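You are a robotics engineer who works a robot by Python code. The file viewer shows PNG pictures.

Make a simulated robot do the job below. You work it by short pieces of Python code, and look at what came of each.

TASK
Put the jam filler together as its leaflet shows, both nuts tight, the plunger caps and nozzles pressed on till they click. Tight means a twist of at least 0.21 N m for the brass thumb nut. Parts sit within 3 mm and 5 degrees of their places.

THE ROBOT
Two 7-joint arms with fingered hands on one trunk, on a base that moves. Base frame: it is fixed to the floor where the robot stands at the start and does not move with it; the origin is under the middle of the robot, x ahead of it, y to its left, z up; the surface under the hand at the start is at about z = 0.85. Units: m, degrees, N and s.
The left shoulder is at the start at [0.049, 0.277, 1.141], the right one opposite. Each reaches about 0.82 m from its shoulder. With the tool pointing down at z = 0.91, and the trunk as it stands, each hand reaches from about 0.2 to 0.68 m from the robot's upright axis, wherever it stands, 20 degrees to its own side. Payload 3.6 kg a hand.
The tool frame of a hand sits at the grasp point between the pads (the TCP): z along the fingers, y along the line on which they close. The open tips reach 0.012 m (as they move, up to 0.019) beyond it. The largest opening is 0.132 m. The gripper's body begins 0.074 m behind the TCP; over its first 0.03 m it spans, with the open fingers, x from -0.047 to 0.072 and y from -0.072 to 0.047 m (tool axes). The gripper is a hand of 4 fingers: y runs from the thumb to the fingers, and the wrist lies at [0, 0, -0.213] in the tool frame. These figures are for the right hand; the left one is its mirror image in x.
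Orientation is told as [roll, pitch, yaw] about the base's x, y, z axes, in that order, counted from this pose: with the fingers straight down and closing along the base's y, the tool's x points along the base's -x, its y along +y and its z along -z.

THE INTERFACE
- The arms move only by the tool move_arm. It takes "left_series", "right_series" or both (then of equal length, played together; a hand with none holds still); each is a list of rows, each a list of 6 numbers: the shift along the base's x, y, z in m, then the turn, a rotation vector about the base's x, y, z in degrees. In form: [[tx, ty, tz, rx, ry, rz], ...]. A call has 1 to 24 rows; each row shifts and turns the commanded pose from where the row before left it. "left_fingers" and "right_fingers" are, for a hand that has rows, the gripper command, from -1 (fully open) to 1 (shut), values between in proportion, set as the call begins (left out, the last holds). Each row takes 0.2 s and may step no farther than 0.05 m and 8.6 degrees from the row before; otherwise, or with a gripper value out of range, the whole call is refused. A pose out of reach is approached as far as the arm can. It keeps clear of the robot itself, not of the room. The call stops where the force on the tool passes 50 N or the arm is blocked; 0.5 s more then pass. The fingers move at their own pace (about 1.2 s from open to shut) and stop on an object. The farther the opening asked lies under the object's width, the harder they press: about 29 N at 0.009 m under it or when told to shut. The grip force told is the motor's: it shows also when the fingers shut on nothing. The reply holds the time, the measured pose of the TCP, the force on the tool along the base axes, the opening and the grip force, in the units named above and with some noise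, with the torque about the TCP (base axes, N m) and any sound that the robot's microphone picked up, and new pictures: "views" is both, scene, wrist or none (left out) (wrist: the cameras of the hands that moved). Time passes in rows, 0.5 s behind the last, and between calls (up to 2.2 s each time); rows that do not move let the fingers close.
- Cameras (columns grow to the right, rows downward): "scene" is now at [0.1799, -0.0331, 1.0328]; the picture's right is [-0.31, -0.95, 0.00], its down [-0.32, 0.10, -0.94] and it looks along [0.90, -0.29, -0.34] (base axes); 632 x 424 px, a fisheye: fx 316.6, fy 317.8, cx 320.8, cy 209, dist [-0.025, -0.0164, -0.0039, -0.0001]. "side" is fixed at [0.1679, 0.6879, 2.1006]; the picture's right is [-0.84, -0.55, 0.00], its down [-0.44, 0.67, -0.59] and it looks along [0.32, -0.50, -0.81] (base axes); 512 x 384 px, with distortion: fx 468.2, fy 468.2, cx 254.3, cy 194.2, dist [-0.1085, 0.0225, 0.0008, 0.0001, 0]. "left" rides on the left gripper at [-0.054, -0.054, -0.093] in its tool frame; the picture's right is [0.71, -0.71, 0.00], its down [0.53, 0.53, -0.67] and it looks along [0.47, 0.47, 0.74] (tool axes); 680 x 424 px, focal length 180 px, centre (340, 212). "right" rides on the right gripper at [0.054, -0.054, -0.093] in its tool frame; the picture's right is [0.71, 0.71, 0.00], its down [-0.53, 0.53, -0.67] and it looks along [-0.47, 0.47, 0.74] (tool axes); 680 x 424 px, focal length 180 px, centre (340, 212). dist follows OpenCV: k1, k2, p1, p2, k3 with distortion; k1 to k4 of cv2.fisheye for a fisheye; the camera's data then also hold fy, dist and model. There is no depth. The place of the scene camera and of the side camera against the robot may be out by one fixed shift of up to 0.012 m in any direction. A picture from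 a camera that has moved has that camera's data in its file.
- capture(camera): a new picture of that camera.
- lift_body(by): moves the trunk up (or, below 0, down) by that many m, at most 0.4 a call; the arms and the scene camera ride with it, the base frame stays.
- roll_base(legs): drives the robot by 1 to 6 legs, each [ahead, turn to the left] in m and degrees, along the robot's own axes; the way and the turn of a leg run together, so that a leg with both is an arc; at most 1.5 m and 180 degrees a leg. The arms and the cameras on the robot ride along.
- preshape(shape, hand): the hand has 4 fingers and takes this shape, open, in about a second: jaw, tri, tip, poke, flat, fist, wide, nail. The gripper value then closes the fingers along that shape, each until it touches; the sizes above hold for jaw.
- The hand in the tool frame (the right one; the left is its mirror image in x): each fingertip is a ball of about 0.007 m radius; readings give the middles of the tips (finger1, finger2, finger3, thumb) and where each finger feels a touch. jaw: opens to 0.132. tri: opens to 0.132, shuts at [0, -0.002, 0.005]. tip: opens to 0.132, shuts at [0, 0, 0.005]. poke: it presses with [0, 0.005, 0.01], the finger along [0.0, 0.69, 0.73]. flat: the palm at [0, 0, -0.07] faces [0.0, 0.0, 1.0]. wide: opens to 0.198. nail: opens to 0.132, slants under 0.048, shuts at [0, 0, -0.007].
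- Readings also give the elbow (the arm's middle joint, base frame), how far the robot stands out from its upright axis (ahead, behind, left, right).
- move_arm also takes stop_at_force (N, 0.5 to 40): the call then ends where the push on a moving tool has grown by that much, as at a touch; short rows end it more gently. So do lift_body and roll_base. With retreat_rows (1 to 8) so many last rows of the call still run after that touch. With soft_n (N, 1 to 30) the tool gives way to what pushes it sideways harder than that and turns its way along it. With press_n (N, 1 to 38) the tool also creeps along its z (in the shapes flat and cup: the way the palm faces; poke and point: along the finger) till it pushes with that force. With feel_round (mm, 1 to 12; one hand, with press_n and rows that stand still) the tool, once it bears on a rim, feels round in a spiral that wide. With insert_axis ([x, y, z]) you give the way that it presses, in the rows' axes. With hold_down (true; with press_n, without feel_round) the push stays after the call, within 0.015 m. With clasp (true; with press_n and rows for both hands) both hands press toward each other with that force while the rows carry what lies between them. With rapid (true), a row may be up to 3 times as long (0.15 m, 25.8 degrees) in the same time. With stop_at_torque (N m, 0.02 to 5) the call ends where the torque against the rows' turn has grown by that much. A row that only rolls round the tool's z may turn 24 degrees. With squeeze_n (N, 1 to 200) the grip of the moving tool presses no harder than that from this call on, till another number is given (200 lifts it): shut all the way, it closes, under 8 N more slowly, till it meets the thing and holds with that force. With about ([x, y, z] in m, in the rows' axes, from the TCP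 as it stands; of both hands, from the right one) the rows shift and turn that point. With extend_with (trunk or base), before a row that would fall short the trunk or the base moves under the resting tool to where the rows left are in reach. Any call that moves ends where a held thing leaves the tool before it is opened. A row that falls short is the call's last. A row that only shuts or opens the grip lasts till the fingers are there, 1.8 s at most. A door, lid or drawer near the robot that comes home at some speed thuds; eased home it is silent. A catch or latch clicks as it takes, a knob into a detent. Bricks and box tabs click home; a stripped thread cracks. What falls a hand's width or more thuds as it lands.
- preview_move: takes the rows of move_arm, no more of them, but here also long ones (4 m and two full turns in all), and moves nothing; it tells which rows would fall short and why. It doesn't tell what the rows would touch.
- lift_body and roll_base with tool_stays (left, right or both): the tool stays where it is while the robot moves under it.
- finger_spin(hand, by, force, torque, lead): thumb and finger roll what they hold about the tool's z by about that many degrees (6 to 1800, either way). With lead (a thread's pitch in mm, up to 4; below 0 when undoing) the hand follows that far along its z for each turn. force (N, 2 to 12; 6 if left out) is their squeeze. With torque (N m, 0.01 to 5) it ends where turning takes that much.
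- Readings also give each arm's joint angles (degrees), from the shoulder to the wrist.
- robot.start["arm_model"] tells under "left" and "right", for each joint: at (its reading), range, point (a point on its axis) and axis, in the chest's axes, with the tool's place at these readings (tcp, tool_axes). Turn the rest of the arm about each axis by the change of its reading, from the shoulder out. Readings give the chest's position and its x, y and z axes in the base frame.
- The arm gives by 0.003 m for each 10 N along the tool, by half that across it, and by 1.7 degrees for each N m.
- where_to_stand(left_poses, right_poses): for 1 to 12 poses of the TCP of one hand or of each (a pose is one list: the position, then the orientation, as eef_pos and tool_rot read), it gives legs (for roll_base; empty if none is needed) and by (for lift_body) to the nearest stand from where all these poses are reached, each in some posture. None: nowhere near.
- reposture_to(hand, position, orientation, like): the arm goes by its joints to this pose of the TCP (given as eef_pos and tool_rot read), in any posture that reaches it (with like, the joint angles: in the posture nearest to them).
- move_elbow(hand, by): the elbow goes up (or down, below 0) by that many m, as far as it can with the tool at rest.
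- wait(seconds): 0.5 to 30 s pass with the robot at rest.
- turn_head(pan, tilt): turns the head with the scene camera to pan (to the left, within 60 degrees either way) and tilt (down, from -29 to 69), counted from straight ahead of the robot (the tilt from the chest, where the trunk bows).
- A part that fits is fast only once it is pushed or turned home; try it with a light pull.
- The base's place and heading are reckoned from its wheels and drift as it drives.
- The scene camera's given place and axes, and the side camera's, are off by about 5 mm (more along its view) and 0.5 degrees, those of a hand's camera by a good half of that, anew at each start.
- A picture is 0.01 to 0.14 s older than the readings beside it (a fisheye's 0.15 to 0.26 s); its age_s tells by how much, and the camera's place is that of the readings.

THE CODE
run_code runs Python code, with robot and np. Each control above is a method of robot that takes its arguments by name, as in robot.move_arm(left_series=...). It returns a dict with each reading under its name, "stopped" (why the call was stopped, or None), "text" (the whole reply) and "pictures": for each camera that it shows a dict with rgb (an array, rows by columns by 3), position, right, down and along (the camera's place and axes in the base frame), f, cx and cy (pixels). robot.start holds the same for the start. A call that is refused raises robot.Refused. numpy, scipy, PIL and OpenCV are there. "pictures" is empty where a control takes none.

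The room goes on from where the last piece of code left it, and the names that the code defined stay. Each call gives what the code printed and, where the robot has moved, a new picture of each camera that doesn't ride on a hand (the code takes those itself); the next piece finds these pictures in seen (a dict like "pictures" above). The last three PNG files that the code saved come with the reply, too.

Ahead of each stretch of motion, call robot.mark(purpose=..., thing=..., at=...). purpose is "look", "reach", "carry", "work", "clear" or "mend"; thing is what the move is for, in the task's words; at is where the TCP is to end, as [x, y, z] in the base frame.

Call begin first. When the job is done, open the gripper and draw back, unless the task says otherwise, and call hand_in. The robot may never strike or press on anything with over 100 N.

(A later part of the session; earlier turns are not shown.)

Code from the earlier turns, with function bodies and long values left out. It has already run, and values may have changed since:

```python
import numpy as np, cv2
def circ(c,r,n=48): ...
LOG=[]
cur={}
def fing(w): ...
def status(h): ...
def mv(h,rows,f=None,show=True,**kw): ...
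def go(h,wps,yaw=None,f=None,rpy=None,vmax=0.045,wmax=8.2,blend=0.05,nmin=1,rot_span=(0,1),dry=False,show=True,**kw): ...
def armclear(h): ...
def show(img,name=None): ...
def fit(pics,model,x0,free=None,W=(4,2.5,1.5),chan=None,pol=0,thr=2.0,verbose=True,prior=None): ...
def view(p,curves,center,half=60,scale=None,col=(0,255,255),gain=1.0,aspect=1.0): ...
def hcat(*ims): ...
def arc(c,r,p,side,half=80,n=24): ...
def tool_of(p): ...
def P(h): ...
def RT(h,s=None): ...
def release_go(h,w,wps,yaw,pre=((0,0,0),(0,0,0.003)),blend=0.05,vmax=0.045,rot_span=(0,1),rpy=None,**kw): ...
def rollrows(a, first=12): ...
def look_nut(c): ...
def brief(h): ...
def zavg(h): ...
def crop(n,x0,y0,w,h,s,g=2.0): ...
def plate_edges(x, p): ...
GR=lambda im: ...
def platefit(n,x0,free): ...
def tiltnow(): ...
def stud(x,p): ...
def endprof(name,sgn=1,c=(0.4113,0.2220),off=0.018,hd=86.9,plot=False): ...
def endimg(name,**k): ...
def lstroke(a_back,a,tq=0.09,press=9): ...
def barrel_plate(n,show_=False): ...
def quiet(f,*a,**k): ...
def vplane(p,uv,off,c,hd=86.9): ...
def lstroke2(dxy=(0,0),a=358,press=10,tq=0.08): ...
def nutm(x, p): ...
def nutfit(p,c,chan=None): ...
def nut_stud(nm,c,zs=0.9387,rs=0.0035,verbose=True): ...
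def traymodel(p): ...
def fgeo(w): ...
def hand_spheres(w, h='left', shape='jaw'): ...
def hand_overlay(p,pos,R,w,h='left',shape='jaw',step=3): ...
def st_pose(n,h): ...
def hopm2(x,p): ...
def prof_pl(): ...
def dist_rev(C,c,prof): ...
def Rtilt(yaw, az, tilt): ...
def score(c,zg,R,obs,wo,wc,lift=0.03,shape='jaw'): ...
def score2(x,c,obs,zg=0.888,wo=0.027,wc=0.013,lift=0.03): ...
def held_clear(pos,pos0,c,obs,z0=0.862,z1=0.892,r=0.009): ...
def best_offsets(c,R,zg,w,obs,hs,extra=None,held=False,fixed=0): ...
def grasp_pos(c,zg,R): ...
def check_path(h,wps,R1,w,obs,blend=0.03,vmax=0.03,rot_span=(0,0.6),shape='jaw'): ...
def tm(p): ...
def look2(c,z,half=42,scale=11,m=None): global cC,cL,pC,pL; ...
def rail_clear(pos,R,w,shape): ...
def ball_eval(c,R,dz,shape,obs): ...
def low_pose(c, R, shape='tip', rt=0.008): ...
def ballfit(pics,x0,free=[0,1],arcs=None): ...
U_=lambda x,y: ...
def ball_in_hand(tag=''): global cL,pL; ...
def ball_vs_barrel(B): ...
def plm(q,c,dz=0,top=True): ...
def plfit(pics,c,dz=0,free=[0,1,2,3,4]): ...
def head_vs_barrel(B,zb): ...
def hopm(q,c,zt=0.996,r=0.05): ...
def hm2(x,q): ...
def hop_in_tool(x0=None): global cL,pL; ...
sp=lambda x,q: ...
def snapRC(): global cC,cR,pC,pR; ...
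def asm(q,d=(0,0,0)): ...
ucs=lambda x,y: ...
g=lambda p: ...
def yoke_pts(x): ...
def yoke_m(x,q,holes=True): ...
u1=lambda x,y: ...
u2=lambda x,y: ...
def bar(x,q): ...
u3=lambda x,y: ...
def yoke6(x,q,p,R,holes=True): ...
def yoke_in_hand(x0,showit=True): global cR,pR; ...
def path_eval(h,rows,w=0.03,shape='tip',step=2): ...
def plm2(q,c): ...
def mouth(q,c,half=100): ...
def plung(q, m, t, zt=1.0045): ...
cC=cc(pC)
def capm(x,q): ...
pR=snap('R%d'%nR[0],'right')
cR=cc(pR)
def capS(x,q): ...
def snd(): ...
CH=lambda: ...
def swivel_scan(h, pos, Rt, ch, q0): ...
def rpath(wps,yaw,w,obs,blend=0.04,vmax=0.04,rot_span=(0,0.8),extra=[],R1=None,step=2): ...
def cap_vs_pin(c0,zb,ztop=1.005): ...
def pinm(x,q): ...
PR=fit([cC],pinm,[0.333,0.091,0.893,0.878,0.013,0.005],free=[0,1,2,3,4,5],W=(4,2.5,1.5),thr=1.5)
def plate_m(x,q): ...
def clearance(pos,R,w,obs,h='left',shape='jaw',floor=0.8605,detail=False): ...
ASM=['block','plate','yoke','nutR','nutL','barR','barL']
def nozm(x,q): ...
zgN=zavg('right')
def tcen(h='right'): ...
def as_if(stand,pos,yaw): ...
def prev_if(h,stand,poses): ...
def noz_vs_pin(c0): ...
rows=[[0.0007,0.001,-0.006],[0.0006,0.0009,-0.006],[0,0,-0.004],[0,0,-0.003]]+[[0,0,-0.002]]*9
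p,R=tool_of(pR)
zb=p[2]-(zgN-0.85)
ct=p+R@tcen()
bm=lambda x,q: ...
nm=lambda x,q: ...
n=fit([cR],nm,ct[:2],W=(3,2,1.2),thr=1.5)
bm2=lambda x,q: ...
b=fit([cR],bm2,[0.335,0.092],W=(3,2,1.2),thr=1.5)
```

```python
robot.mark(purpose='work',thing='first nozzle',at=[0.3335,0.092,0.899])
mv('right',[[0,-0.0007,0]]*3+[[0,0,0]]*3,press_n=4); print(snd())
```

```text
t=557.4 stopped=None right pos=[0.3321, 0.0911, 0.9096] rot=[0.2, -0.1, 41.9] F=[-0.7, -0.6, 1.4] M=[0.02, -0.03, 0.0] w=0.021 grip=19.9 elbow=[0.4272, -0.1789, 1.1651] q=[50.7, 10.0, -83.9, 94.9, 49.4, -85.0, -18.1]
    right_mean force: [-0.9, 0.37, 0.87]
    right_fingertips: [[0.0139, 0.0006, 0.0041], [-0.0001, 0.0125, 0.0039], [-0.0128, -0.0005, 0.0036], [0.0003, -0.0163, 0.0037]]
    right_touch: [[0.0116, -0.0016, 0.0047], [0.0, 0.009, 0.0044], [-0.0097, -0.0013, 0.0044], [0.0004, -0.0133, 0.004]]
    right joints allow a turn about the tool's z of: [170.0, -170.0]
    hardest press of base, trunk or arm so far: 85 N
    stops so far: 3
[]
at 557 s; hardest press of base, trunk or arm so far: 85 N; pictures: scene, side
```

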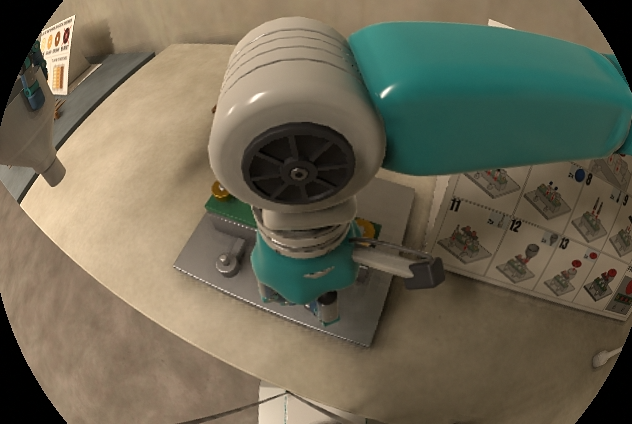

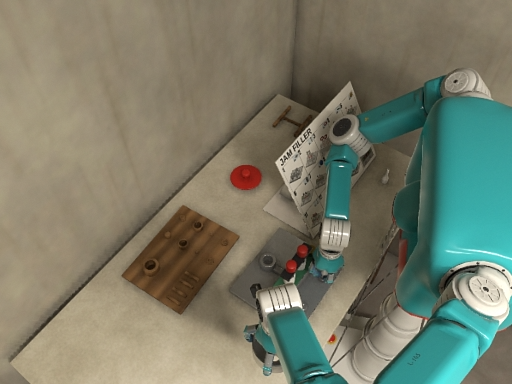

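```python
for i,l in enumerate(LOG):
    if l.get('heard'):
        for k in (i-1,i,i+1):
            m=LOG[k]; print(k,m['clock'],m.get('heard'),m['stopped'] and m['stopped'][:60],m['right_eef_pos'],m['right_ft_force'],m['right_gripper_width'],m['right_grip_force'],'|',m['left_eef_pos'],m['left_ft_force'],m['left_grip_force'])
        print()
```

```text
215 514.8 None None [0.4056, 0.1676, 1.0287] [0.6, 0.0, -0.1] 0.0222 14.9 | [0.2158, 0.468, 1.1278] [-0.3, -0.2, -2.1] 14.4
216 517.6 snap stopped in row 12 (right hand): the force on the tool change [0.4035, 0.1679, 1.007] [0.3, 0.2, -1.2] 0.0222 17.1 | [0.2156, 0.4681, 1.1273] [0.2, -0.4, -3.1] 13.8
217 519.1 None stopped in row 4 (right hand): the force on the tool changed [0.4041, 0.1694, 1.0076] [1.0, -0.3, 2.7] 0.0228 19.9 | [0.2152, 0.4667, 1.1266] [-0.6, 0.4, -2.6] 14.3

226 536.9 None None [0.4036, 0.1153, 1.028] [0.2, 0.4, 0.3] 0.0221 20.1 | [0.3096, 0.4066, 1.1252] [-0.2, 0.6, -2.7] 13.9
227 540.1 snap stopped in row 13 (right hand): the force on the tool change [0.4029, 0.1146, 1.0078] [0.3, 0.1, 3.8] 0.0218 19.6 | [0.3094, 0.4065, 1.1248] [0.2, 0.1, -3.1] 13.9
228 541.6 None None [0.4052, 0.114, 1.0102] [0.9, 0.2, -1.5] 0.021 14.0 | [0.3102, 0.4064, 1.1244] [-0.1, 0.2, -1.6] 14.4
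at 557 s; hardest press of base, trunk or arm so far: 85 N; pictures: none, as the robot has not moved
```

```python
robot.mark(purpose='work',thing='first nozzle',at=[0.3325,0.0915,0.898])
mv('right',[[0.0002,0.0001,-0.002]]*3+[[0,0,-0.0015]]*8,stop_at_force=16); print(snd())
```

```text
t=560.5 stopped=stopped in row 11 (right hand): the force on the tool changed by as much as was asked; the commanded pose now lies on the row's line, as far along as the tool got right pos=[0.3326, 0.0924, 0.8991] rot=[0.2, -0.1, 41.9] F=[-1.9, -0.9, 3.4] M=[-0.05, 0.02, -0.04] w=0.0215 grip=19.6 elbow=[0.4264, -0.1828, 1.1605] q=[50.1, 9.4, -84.5, 92.8, 48.8, -83.6, -19.0]
    right_fingertips: [[0.0148, 0.0003, 0.0037], [-0.0002, 0.0119, 0.003], [-0.0119, -0.0004, 0.0043], [0.0003, -0.0163, 0.0037]]
    right_touch: [[0.0122, 0.0, 0.0031], [0.0009, 0.0087, 0.0032], [-0.0089, -0.001, 0.0032], [0.0004, -0.0129, 0.0031]]
    right joints allow a turn about the tool's z of: [170.0, -170.0]
    heard: snap
    hardest press of base, trunk or arm so far: 85 N
    stops so far: 3
    stopped in row 11 (right hand): the force on the tool changed by as much as was asked; the commanded pose now lies on the row's line, as far along as the tool got
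['heard: snap']
at 560 s; hardest press of base, trunk or arm so far: 85 N; pictures: scene, side
```

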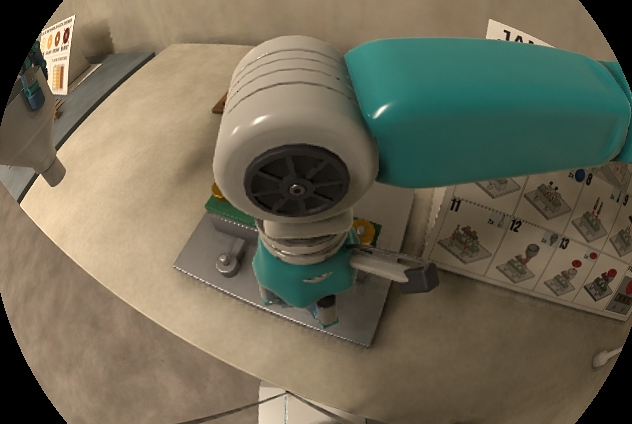

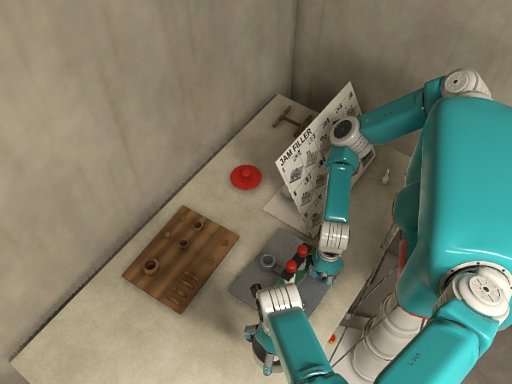

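```python
robot.mark(purpose='work',thing='first nozzle',at=[0.3326,0.0924,0.901])
mv('right',[[0,0,0.001]]*3+[[0,0,0]]*2,stop_at_force=6); print(snd())
snapRC(); show(view(cR,[circ([0.3347,0.0922,0.879],0.013,36),circ([0.3347,0.0922,0.879],0.0107,36),circ([0.3347,0.0922,0.9],0.0107,36)],[*PR[:2],0.895],half=75,scale=7,gain=1.3))
```

```text
t=562.0 stopped=None right pos=[0.3326, 0.0922, 0.8995] rot=[0.3, 0.0, 41.9] F=[-3.3, 2.4, -2.1] M=[-0.01, 0.04, -0.03] w=0.0212 grip=19.6 elbow=[0.4223, -0.1809, 1.1602] q=[50.1, 9.5, -84.5, 93.0, 48.9, -83.6, -19.0]
    right_mean force: [-2.6, 2.28, -2.84]
    right_fingertips: [[0.0148, 0.0003, 0.0037], [-0.0007, 0.0128, 0.0037], [-0.0129, -0.0001, 0.0039], [0.0003, -0.0163, 0.0037]]
    right_touch: [[0.0119, -0.0009, 0.0035], [0.0011, 0.0093, 0.0038], [-0.0096, -0.0008, 0.0033], [0.0006, -0.0131, 0.0029]]
    right joints allow a turn about the tool's z of: [170.0, -170.0]
    hardest press of base, trunk or arm so far: 85 N
    stops so far: 3
[]
view origin 257 120 scale 7
at 562 s; hardest press of base, trunk or arm so far: 85 N; pictures: scene, side, v227.png
```

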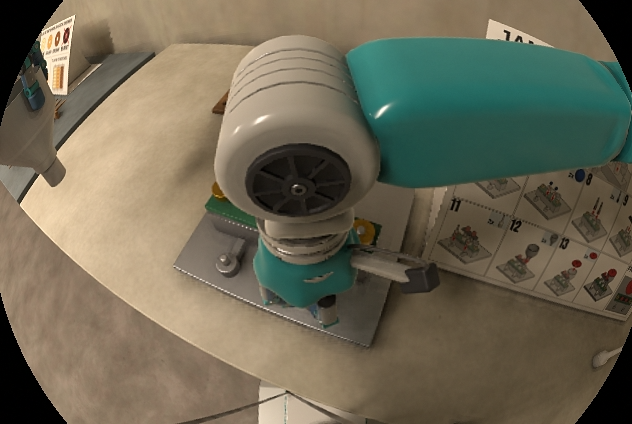

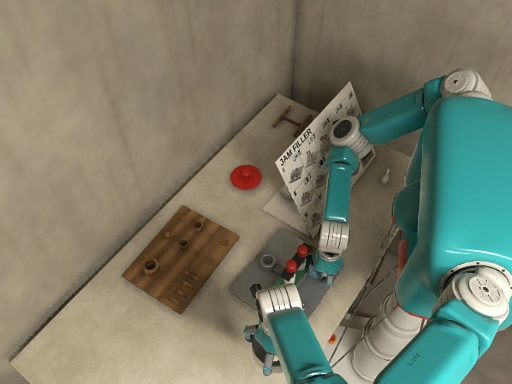

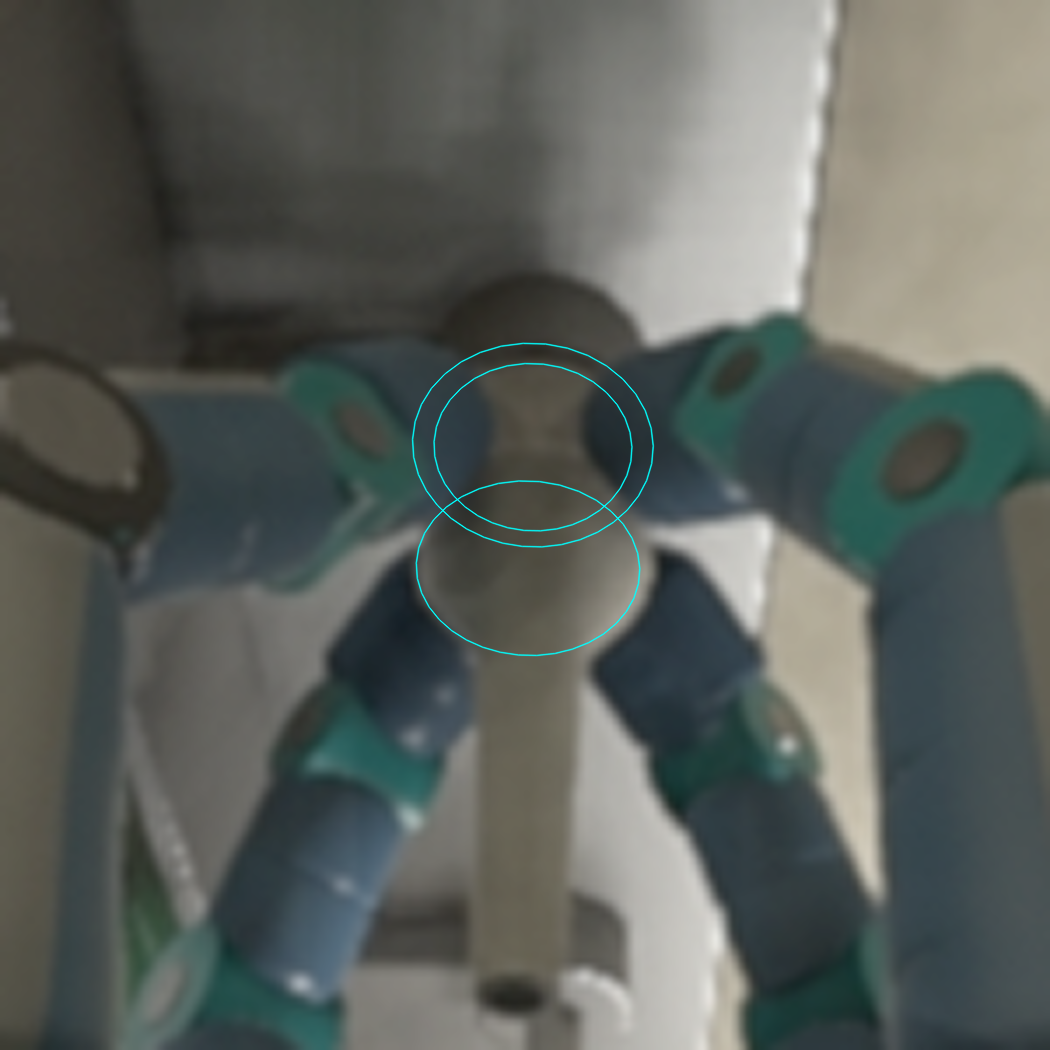

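```python
p0=P('right')
for w in (0.021,0.028,0.032,0.036,0.045,0.06):
    print(w,[clearance(p0+np.array([dx,0,dz]),RT('right'),w,ASM+['nR_on'],'right',detail=True) for dx,dz in ((0,0),(-0.001,0.015),(-0.004,0.04))])
show(view(cC,nozm([0.3278,-0.3488,0.85],cC),[0.3278,-0.3488,0.88],half=50,scale=8,gain=1.3))
```

```text
0.021 [{'block': (8.3, 'f3'), 'plate': (5.1, 'f3'), 'yoke': (10.8, 'palm'), 'nutR': (8.7, 'th'), 'barR': (10.9, 'f3'), 'nR_on': (-4.1, 'th')}, {'block': (16.5, 'f3'), 'plate': (11.0, 'f3'), 'yoke': (13.7, 'palm'), 'nutR': (14.1, 'th'), 'barR': (11.9, 'f3'), 'nR_on': (-1.3, 'th')}, {'yoke': (15.5, 'f3'), 'barR': (16.8, 'f3'), 'nR_on': (0.4, 'th')}]
0.028 [{'block': (6.4, 'f3'), 'plate': (3.4, 'f3'), 'yoke': (10.8, 'palm'), 'nutR': (7.1, 'th'), 'barR': (9.4, 'f3'), 'nR_on': (-0.6, 'th')}, {'block': (14.7, 'f3'), 'plate': (9.1, 'f3'), 'yoke': (13.7, 'palm'), 'nutR': (12.9, 'th'), 'barR': (10.4, 'f3'), 'nR_on': (1.7, 'th')}, {'yoke': (14.0, 'f3'), 'barR': (15.7, 'f3'), 'nR_on': (3.9, 'th')}]
0.032 [{'block': (5.2, 'f3'), 'plate': (2.4, 'f3'), 'yoke': (10.8, 'palm'), 'nutR': (6.3, 'th'), 'barR': (8.7, 'f3'), 'nR_on': (1.4, 'th')}, {'block': (13.7, 'f3'), 'plate': (7.9, 'f3'), 'yoke': (13.7, 'palm'), 'nutR': (12.2, 'th'), 'barR': (9.6, 'f3'), 'nR_on': (3.4, 'th')}, {'yoke': (13.1, 'f3'), 'barR': (15.1, 'f3'), 'nR_on': (5.9, 'th')}]
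0.036 [{'block': (4.0, 'f3'), 'plate': (1.5, 'f3'), 'yoke': (10.8, 'palm'), 'nutR': (5.6, 'th'), 'barR': (8.0, 'f3'), 'nR_on': (3.4, 'th')}, {'block': (12.6, 'f3'), 'plate': (6.7, 'f3'), 'yoke': (13.7, 'palm'), 'nutR': (11.6, 'th'), 'barR': (8.9, 'f3'), 'nR_on': (5.1, 'th')}, {'yoke': (12.3, 'f3'), 'barR': (14.6, 'f3'), 'nR_on': (7.8, 'th')}]
0.045 [{'block': (1.5, 'f3'), 'plate': (-0.6, 'f3'), 'yoke': (10.8, 'palm'), 'nutR': (4.4, 'th'), 'barR': (6.7, 'f3'), 'nR_on': (7.9, 'th')}, {'block': (10.2, 'f3'), 'plate': (4.2, 'f3'), 'yoke': (13.3, 'f3'), 'nutR': (10.1, 'th'), 'barR': (7.6, 'f3'), 'nR_on': (9.0, 'th')}, {'plate': (19.8, 'f3'), 'yoke': (10.4, 'f3'), 'barR': (13.3, 'f3'), 'nR_on': (12.3, 'th')}]
0.06 [{'block': (-2.0, 'f3'), 'plate': (-4.1, 'f3'), 'yoke': (10.8, 'palm'), 'nutR': (3.1, 'th'), 'barR': (5.1, 'f3'), 'nR_on': (15.4, 'th')}, {'block': (5.9, 'f3'), 'plate': (0.7, 'f3'), 'yoke': (12.1, 'f3'), 'nutR': (7.9, 'th'), 'barR': (6.0, 'f3'), 'nR_on': (16.0, 'th')}, {'plate': (15.6, 'f3'), 'yoke': (7.5, 'f3'), 'nutR': (17.6, 'th'), 'barR': (11.6, 'f3'), 'nR_on': (19.8, 'th')}]
view origin 532 304 scale 8
at 562 s; hardest press of base, trunk or arm so far: 85 N; pictures: v228.png
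```

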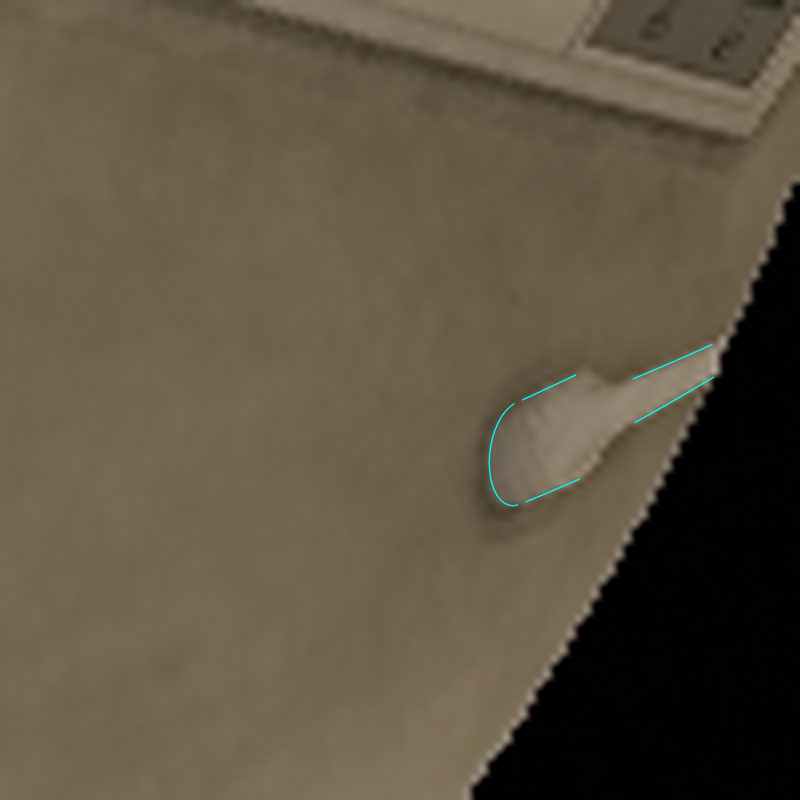

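```python
p0=P('right'); N2=np.array([0.3278,-0.3488])
obs=ASM+['nR_on','n2']
for wps in ([[p0[0]-0.002,p0[1]-0.002,0.972],[0.345,-0.06,0.962],[0.345,-0.2,0.945],[N2[0]+0.002,N2[1]+0.03,0.932],[N2[0],N2[1],0.925]],
            [[p0[0]-0.002,p0[1]-0.002,0.972],[0.365,-0.06,0.962],[0.365,-0.2,0.945],[N2[0]+0.004,N2[1]+0.03,0.932],[N2[0],N2[1],0.925]]):
    rows=rpath(wps,42,0.032,obs,blend=[0.02,0.05,0.05,0.02],vmax=0.042,extra=[[0,0,-0.028,0,0,0]]*2)
```

```text
i x y z err leaf body wall handleaf obst q4 q2 elbow
[0.0, 0.333, 0.092, 0.912, 0.0, 0.1, 0.096, 0.357, 0.12, 0.001, 95.0, 10.0, 0.43, -0.18, 1.17]
[2.0, 0.332, 0.078, 0.97, 0.0, 0.092, 0.057, 0.358, 0.137, 0.006, 106.0, 14.0, 0.45, -0.19, 1.19]
[4.0, 0.339, -0.0, 0.966, 0.0, 0.079, 0.062, 0.356, 0.106, 0.026, 120.0, 27.0, 0.46, -0.26, 1.19]
[6.0, 0.345, -0.078, 0.96, 0.0, 0.085, 0.049, 0.276, 0.093, 0.081, 130.0, 41.0, 0.45, -0.34, 1.2]
[8.0, 0.345, -0.156, 0.95, 0.0, 0.096, 0.031, 0.197, 0.085, 0.137, 138.0, 56.0, 0.43, -0.42, 1.23]
[10.0, 0.341, -0.233, 0.941, 0.0, 0.091, 0.061, 0.129, 0.079, 0.086, 141.0, 72.0, 0.4, -0.49, 1.27]
[12.0, 0.331, -0.311, 0.933, 0.0, 0.091, 0.122, 0.086, 0.079, 0.016, 140.0, 86.0, 0.36, -0.53, 1.33]
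[14.0, 0.328, -0.349, 0.925, 0.0, 0.088, 0.158, 0.075, 0.075, 0.007, 137.0, 91.0, 0.34, -0.55, 1.35]
[16.0, 0.328, -0.349, 0.869, 0.0, 0.059, 0.178, 0.085, 0.051, 0.003, 127.0, 82.0, 0.35, -0.54, 1.3]
[16.0, 0.328, -0.349, 0.869, 0.0, 0.059, 0.178, 0.085, 0.051, 0.003, 127.0, 82.0, 0.35, -0.54, 1.3]
min obst 0.001 max q4 141
15 every row is in reach
i x y z err leaf body wall handleaf obst q4 q2 elbow
[0.0, 0.333, 0.092, 0.912, 0.0, 0.099, 0.096, 0.357, 0.12, 0.001, 95.0, 10.0, 0.43, -0.18, 1.17]
[2.0, 0.334, 0.077, 0.971, 0.0, 0.092, 0.058, 0.358, 0.135, 0.006, 106.0, 14.0, 0.45, -0.19, 1.19]
[4.0, 0.352, -0.0, 0.966, 0.0, 0.078, 0.072, 0.352, 0.096, 0.024, 119.0, 28.0, 0.46, -0.27, 1.19]
[6.0, 0.364, -0.078, 0.96, 0.0, 0.086, 0.067, 0.27, 0.077, 0.078, 128.0, 43.0, 0.46, -0.35, 1.21]
[8.0, 0.365, -0.157, 0.95, 0.0, 0.079, 0.05, 0.192, 0.067, 0.136, 135.0, 58.0, 0.43, -0.43, 1.24]
[10.0, 0.355, -0.235, 0.941, 0.0, 0.079, 0.072, 0.127, 0.067, 0.083, 139.0, 72.0, 0.4, -0.49, 1.28]
[12.0, 0.334, -0.311, 0.933, 0.0, 0.088, 0.123, 0.084, 0.076, 0.015, 140.0, 86.0, 0.35, -0.54, 1.33]
[14.0, 0.328, -0.349, 0.925, 0.0, 0.088, 0.158, 0.073, 0.075, 0.007, 137.0, 91.0, 0.34, -0.55, 1.35]
[16.0, 0.328, -0.349, 0.869, 0.0, 0.059, 0.178, 0.083, 0.051, 0.003, 127.0, 82.0, 0.34, -0.54, 1.3]
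[16.0, 0.328, -0.349, 0.869, 0.0, 0.059, 0.178, 0.083, 0.051, 0.003, 127.0, 82.0, 0.34, -0.54, 1.3]
min obst 0.001 max q4 140
15 every row is in reach
at 562 s; hardest press of base, trunk or arm so far: 85 N; pictures: scene, side
```

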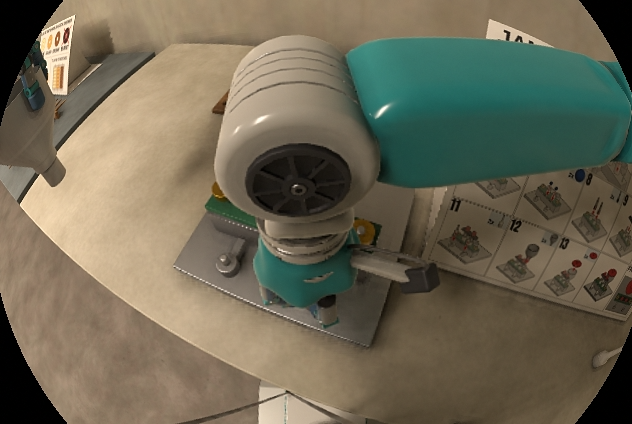

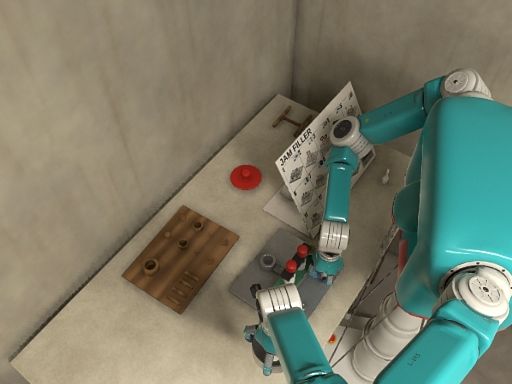

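```python
p0=P('right')
robot.mark(purpose='clear',thing='first nozzle',at=[p0[0]-0.001,p0[1]-0.006,0.966])
release_go('right',0.033,[[p0[0]-0.001,p0[1]-0.001,0.945],[p0[0]-0.001,p0[1]-0.006,0.966]],42,pre=((0,0,0),(0,0,0),(0,0,0.003)),blend=0.01,vmax=0.025)
print(snd())
if not cur['stopped']:
    robot.mark(purpose='reach',thing='second nozzle',at=[N2[0],N2[1],0.869])
    rows=rpath([[0.362,-0.06,0.962],[0.362,-0.2,0.945],[N2[0]+0.004,N2[1]+0.03,0.932],[N2[0],N2[1],0.924]],42,0.05,obs,blend=[0.05,0.05,0.02],vmax=0.042,step=4)
    mv('right',rows,f=fing(0.05)); print(armclear('right'))
```

```text
t=565.5 stopped=None right pos=[0.3337, 0.0844, 0.967] rot=[0.2, -0.1, 42.3] F=[-0.2, -0.6, 0.0] M=[0.0, -0.03, 0.0] w=0.0334 grip=0.1 elbow=[0.4447, -0.1834, 1.1867] q=[54.4, 12.6, -79.4, 104.5, 53.9, -92.3, -14.8]
    right_fingertips: [[0.023, 0.0004, 0.0051], [0.0002, 0.0231, 0.0058], [-0.0231, 0.0001, 0.0056], [0.0, -0.0221, 0.0052]]
    right joints allow a turn about the tool's z of: [210.0, -170.0]
    hardest press of base, trunk or arm so far: 85 N
    stops so far: 3
[]
i x y z err leaf body wall handleaf obst q4 q2 elbow
[0.0, 0.335, 0.072, 0.968, 0.0, 0.091, 0.059, 0.357, 0.127, 0.003, 107.0, 15.0, 0.45, -0.2, 1.19]
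[4.0, 0.361, -0.073, 0.96, 0.0, 0.084, 0.065, 0.276, 0.075, 0.069, 128.0, 41.0, 0.46, -0.34, 1.21]
[8.0, 0.353, -0.232, 0.941, 0.0, 0.081, 0.069, 0.129, 0.063, 0.081, 140.0, 72.0, 0.4, -0.49, 1.28]
[12.0, 0.328, -0.349, 0.924, 0.0, 0.087, 0.158, 0.073, 0.07, 0.015, 137.0, 91.0, 0.34, -0.55, 1.35]
[12.0, 0.328, -0.349, 0.924, 0.0, 0.087, 0.158, 0.073, 0.07, 0.015, 137.0, 91.0, 0.34, -0.55, 1.35]
min obst -0.002 max q4 140
13 every row is in reach
t=568.6 stopped=None right pos=[0.3278, -0.3491, 0.924] rot=[-0.1, -0.2, 41.8] F=[0.5, 0.5, 0.5] M=[-0.02, -0.02, -0.02] w=0.0502 grip=0.0 elbow=[0.335, -0.5482, 1.3502] q=[23.5, 91.2, -92.3, 137.4, 27.2, -48.1, -35.3]
    right_fingertips: [[0.0317, -0.0003, 0.0052], [0.0004, 0.0324, 0.0056], [-0.0317, 0.0004, 0.0047], [-0.0005, -0.032, 0.0046]]
    right joints allow a turn about the tool's z of: [320.0, -160.0]
    hardest press of base, trunk or arm so far: 85 N
    stops so far: 3
[0.087 0.158 0.073]
at 569 s; hardest press of base, trunk or arm so far: 85 N; pictures: scene, side
```

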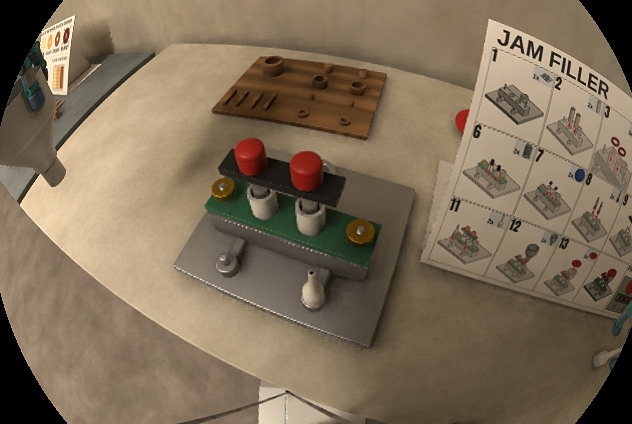

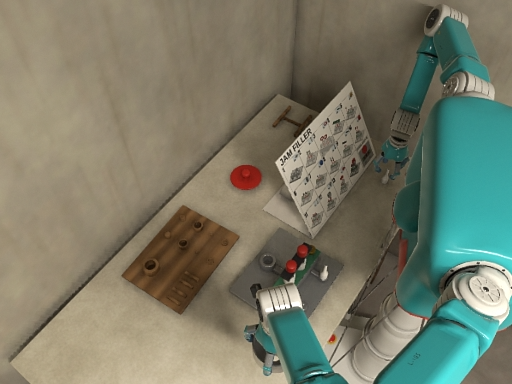

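```python
snapRC()
x=fit([cR],nozm,[N2[0],N2[1],0.85],free=[0,1],W=(6,3,1.5),thr=1.5); print(x)
x2=fit([cR],nozm,[x[0],x[1],0.85],free=[0,1,2],W=(3,1.5),thr=1.5); print(x2)
x3=fit([cR,cC],nozm,[x[0],x[1],0.85],free=[0,1],W=(3,1.5),thr=1.5); print(x3)
a=view(cR,nozm(x,cR)+[circ([x[0],x[1],0.917],0.003,16)],[*N2,0.89],half=75,scale=5,gain=1.3)
y=fit([cC],nozm,[PR[0],PR[1],0.879],free=[0,1],W=(3,1.5),thr=1.5); print(y)
b=view(cC,nozm(y,cC),[0.37,0.14,0.92],half=125,scale=4,gain=1.3)
show(hcat([a,b]))
```

```text
fit [ 0.3287 -0.3503  0.85  ] n 52 mad 0.3
[ 0.3287 -0.3503  0.85  ]
fit [ 0.3285 -0.3535  0.8588] n 52 mad 0.13
[ 0.3285 -0.3535  0.8588]
fit [ 0.3285 -0.3503  0.85  ] n 102 mad 0.3
[ 0.3285 -0.3503  0.85  ]
view origin 261 100 scale 5
fit [0.3315 0.0897 0.879 ] n 50 mad 0.45
[0.3315 0.0897 0.879 ]
view origin 153 113 scale 4
Traceback (most recent call last):
  File "code297", line 8, in <module>
    show(hcat([a,b]))
         ~~~~^^^^^^^
  File "code16", line 40, in hcat
    H=max(i.shape[0] for i in ims); return np.hstack([np.pad(i,((0,H-i.shape[0]),(0,4),(0,0))) for i in ims])
  File "code16", line 40, in <genexpr>
    H=max(i.shape[0] for i in ims); return np.hstack([np.pad(i,((0,H-i.shape[0]),(0,4),(0,0))) for i in ims])
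          ^^^^^^^
AttributeError: 'list' object has no attribute 'shape'
at 569 s; hardest press of base, trunk or arm so far: 85 N; pictures: none, as the robot has not moved
```

```python
show(hcat(a,b))
```

```text
at 569 s; hardest press of base, trunk or arm so far: 85 N; pictures: v229.png
```

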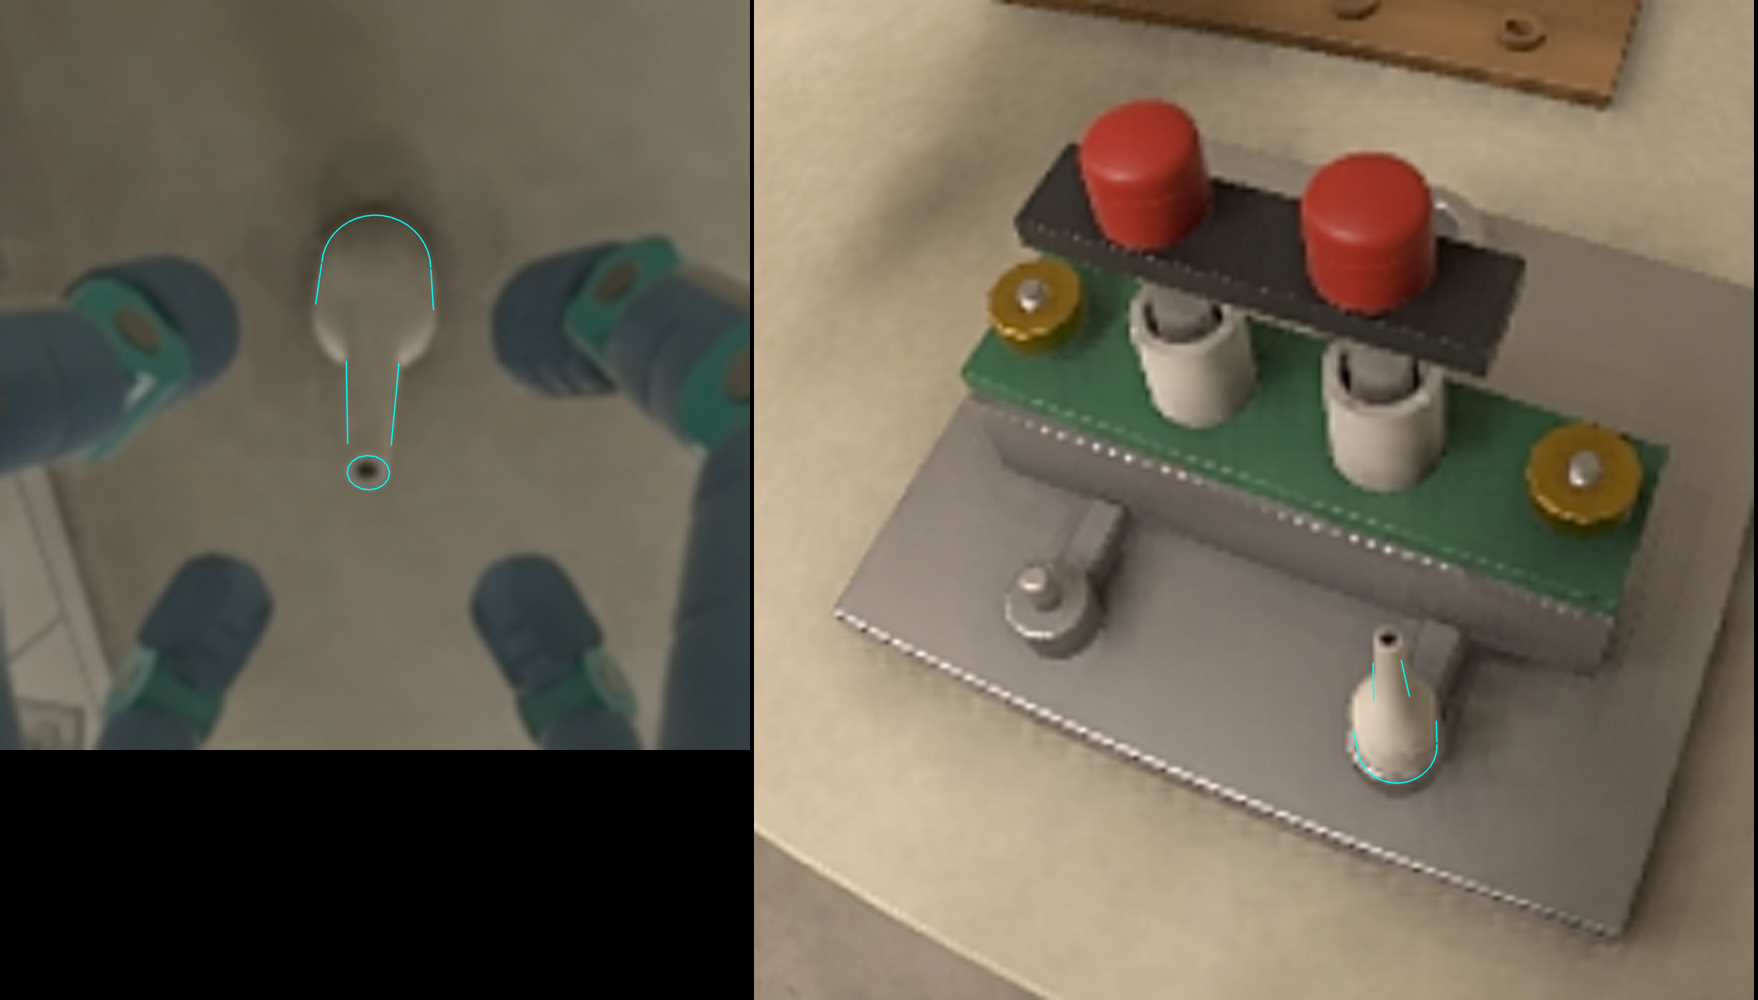

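```python
robot.mark(purpose='reach',thing='second nozzle',at=[0.3283,-0.3501,0.869])
go('right',[[0.3283,-0.3501,0.869]],yaw=42,f=fing(0.036),vmax=0.018); print(armclear('right'))
snapRC()
x=fit([cR],nozm,[0.3286,-0.3503,0.85],free=[0,1],W=(4,3,1.5),thr=1.5); print(x, tool_of(pR)[0])
show(view(cR,nozm(x,cR)+[circ([x[0],x[1],0.917],0.003,16)],[*N2,0.875],half=90,scale=5,gain=1.3))
```

```text
t=570.3 stopped=None right pos=[0.3284, -0.3481, 0.8684] rot=[0.0, 0.0, 42.4] F=[0.4, -0.7, 0.5] M=[0.0, -0.01, -0.02] w=0.0366 grip=0.0 elbow=[0.3414, -0.5394, 1.3037] q=[20.5, 82.4, -92.6, 127.0, 23.8, -46.0, -34.5]
    right_fingertips: [[0.0242, -0.0006, 0.0052], [0.001, 0.0249, 0.0053], [-0.024, 0.0001, 0.0043], [-0.0001, -0.025, 0.0051]]
    right joints allow a turn about the tool's z of: [320.0, -180.0]
    hardest press of base, trunk or arm so far: 85 N
    stops so far: 3
[0.058 0.178 0.082]
fit [ 0.3288 -0.3508  0.85  ] n 51 mad 0.42
[ 0.3288 -0.3508  0.85  ] [ 0.3281 -0.3497  0.8684]
view origin 244 117 scale 5
at 570 s; hardest press of base, trunk or arm so far: 85 N; pictures: scene, side, v230.png
```

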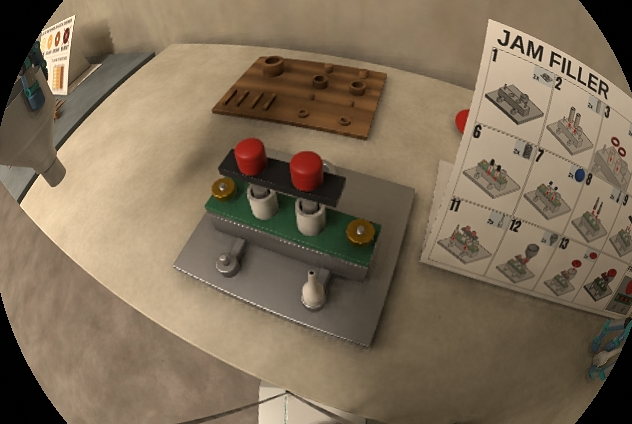

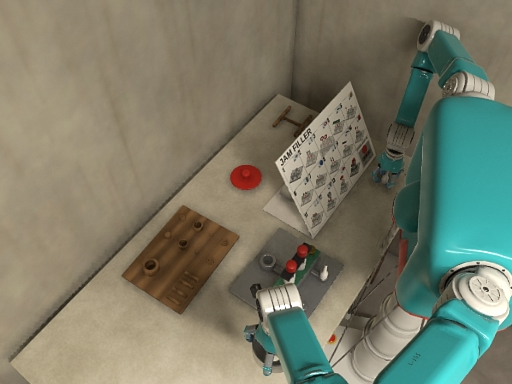

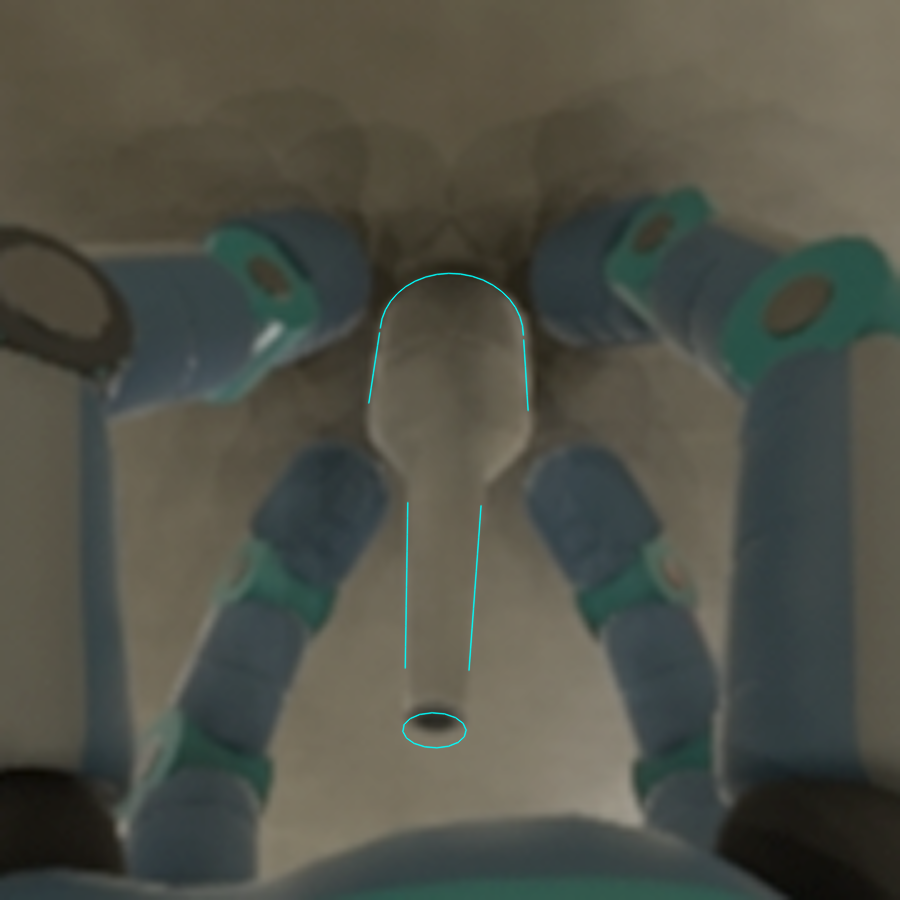

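```python
mv('right',[[0,0,0]]*4,f=1,squeeze_n=20)
zs=[]
for k in range(5):
    q=robot.capture('right') if False else None
snapRC(); p,R=tool_of(pR); zgN=zavg('right') if False else (p[2]+cur['right_eef_pos'][2])/2; print('zgN',zgN, tcen(), p+R@tcen())
zb=0.85
nm=lambda x,q:[arc([x[0],x[1],zb],0.0107,q,1,25,8),arc([x[0],x[1],zb+0.021],0.0107,q,-1,100,40)[:14],arc([x[0],x[1],zb+0.021],0.0107,q,-1,100,40)[-14:]]
n=fit([cR],nm,p[:2],W=(3,2,1.2),thr=1.5); print(n, 'in tool',R.T@(np.r_[n,p[2]]-p))
show(view(cR,nm(n,cR)+[circ([n[0],n[1],0.917],0.003,16)],[*N2,0.875],half=90,scale=5,gain=1.3))
```

```text
t=572.6 stopped=None right pos=[0.3285, -0.3481, 0.8685] rot=[0.0, 0.1, 42.4] F=[-0.6, 0.2, -0.1] M=[0.01, -0.03, -0.01] w=0.0173 grip=19.6 elbow=[0.3414, -0.5394, 1.3037] q=[20.5, 82.5, -92.6, 127.1, 23.8, -46.0, -34.5]
    right_mean force: [-0.01, -0.06, 0.06]
    right_fingertips: [[0.0141, -0.0005, 0.004], [0.0008, 0.0163, 0.0039], [-0.0138, -0.0003, 0.0031], [-0.0001, -0.0126, 0.0033]]
    right_touch: [[0.0099, -0.0007, 0.0031], [-0.0008, 0.0114, 0.004], [-0.0104, 0.0005, 0.003], [-0.0008, -0.0089, 0.0026]]
    right joints allow a turn about the tool's z of: [320.0, -180.0]
    hardest press of base, trunk or arm so far: 85 N
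    stops so far: 3
zgN 0.8685076082827868 [-0.0002  0.0013  0.    ] [ 0.3275 -0.3486  0.8685]
fit [ 0.3268 -0.3509] n 31 mad 0.3
[ 0.3268 -0.3509] in tool [ 0.0018 -0.     -0.    ]
view origin 244 117 scale 5
at 573 s; hardest press of base, trunk or arm so far: 85 N; pictures: scene, side, v231.png
```

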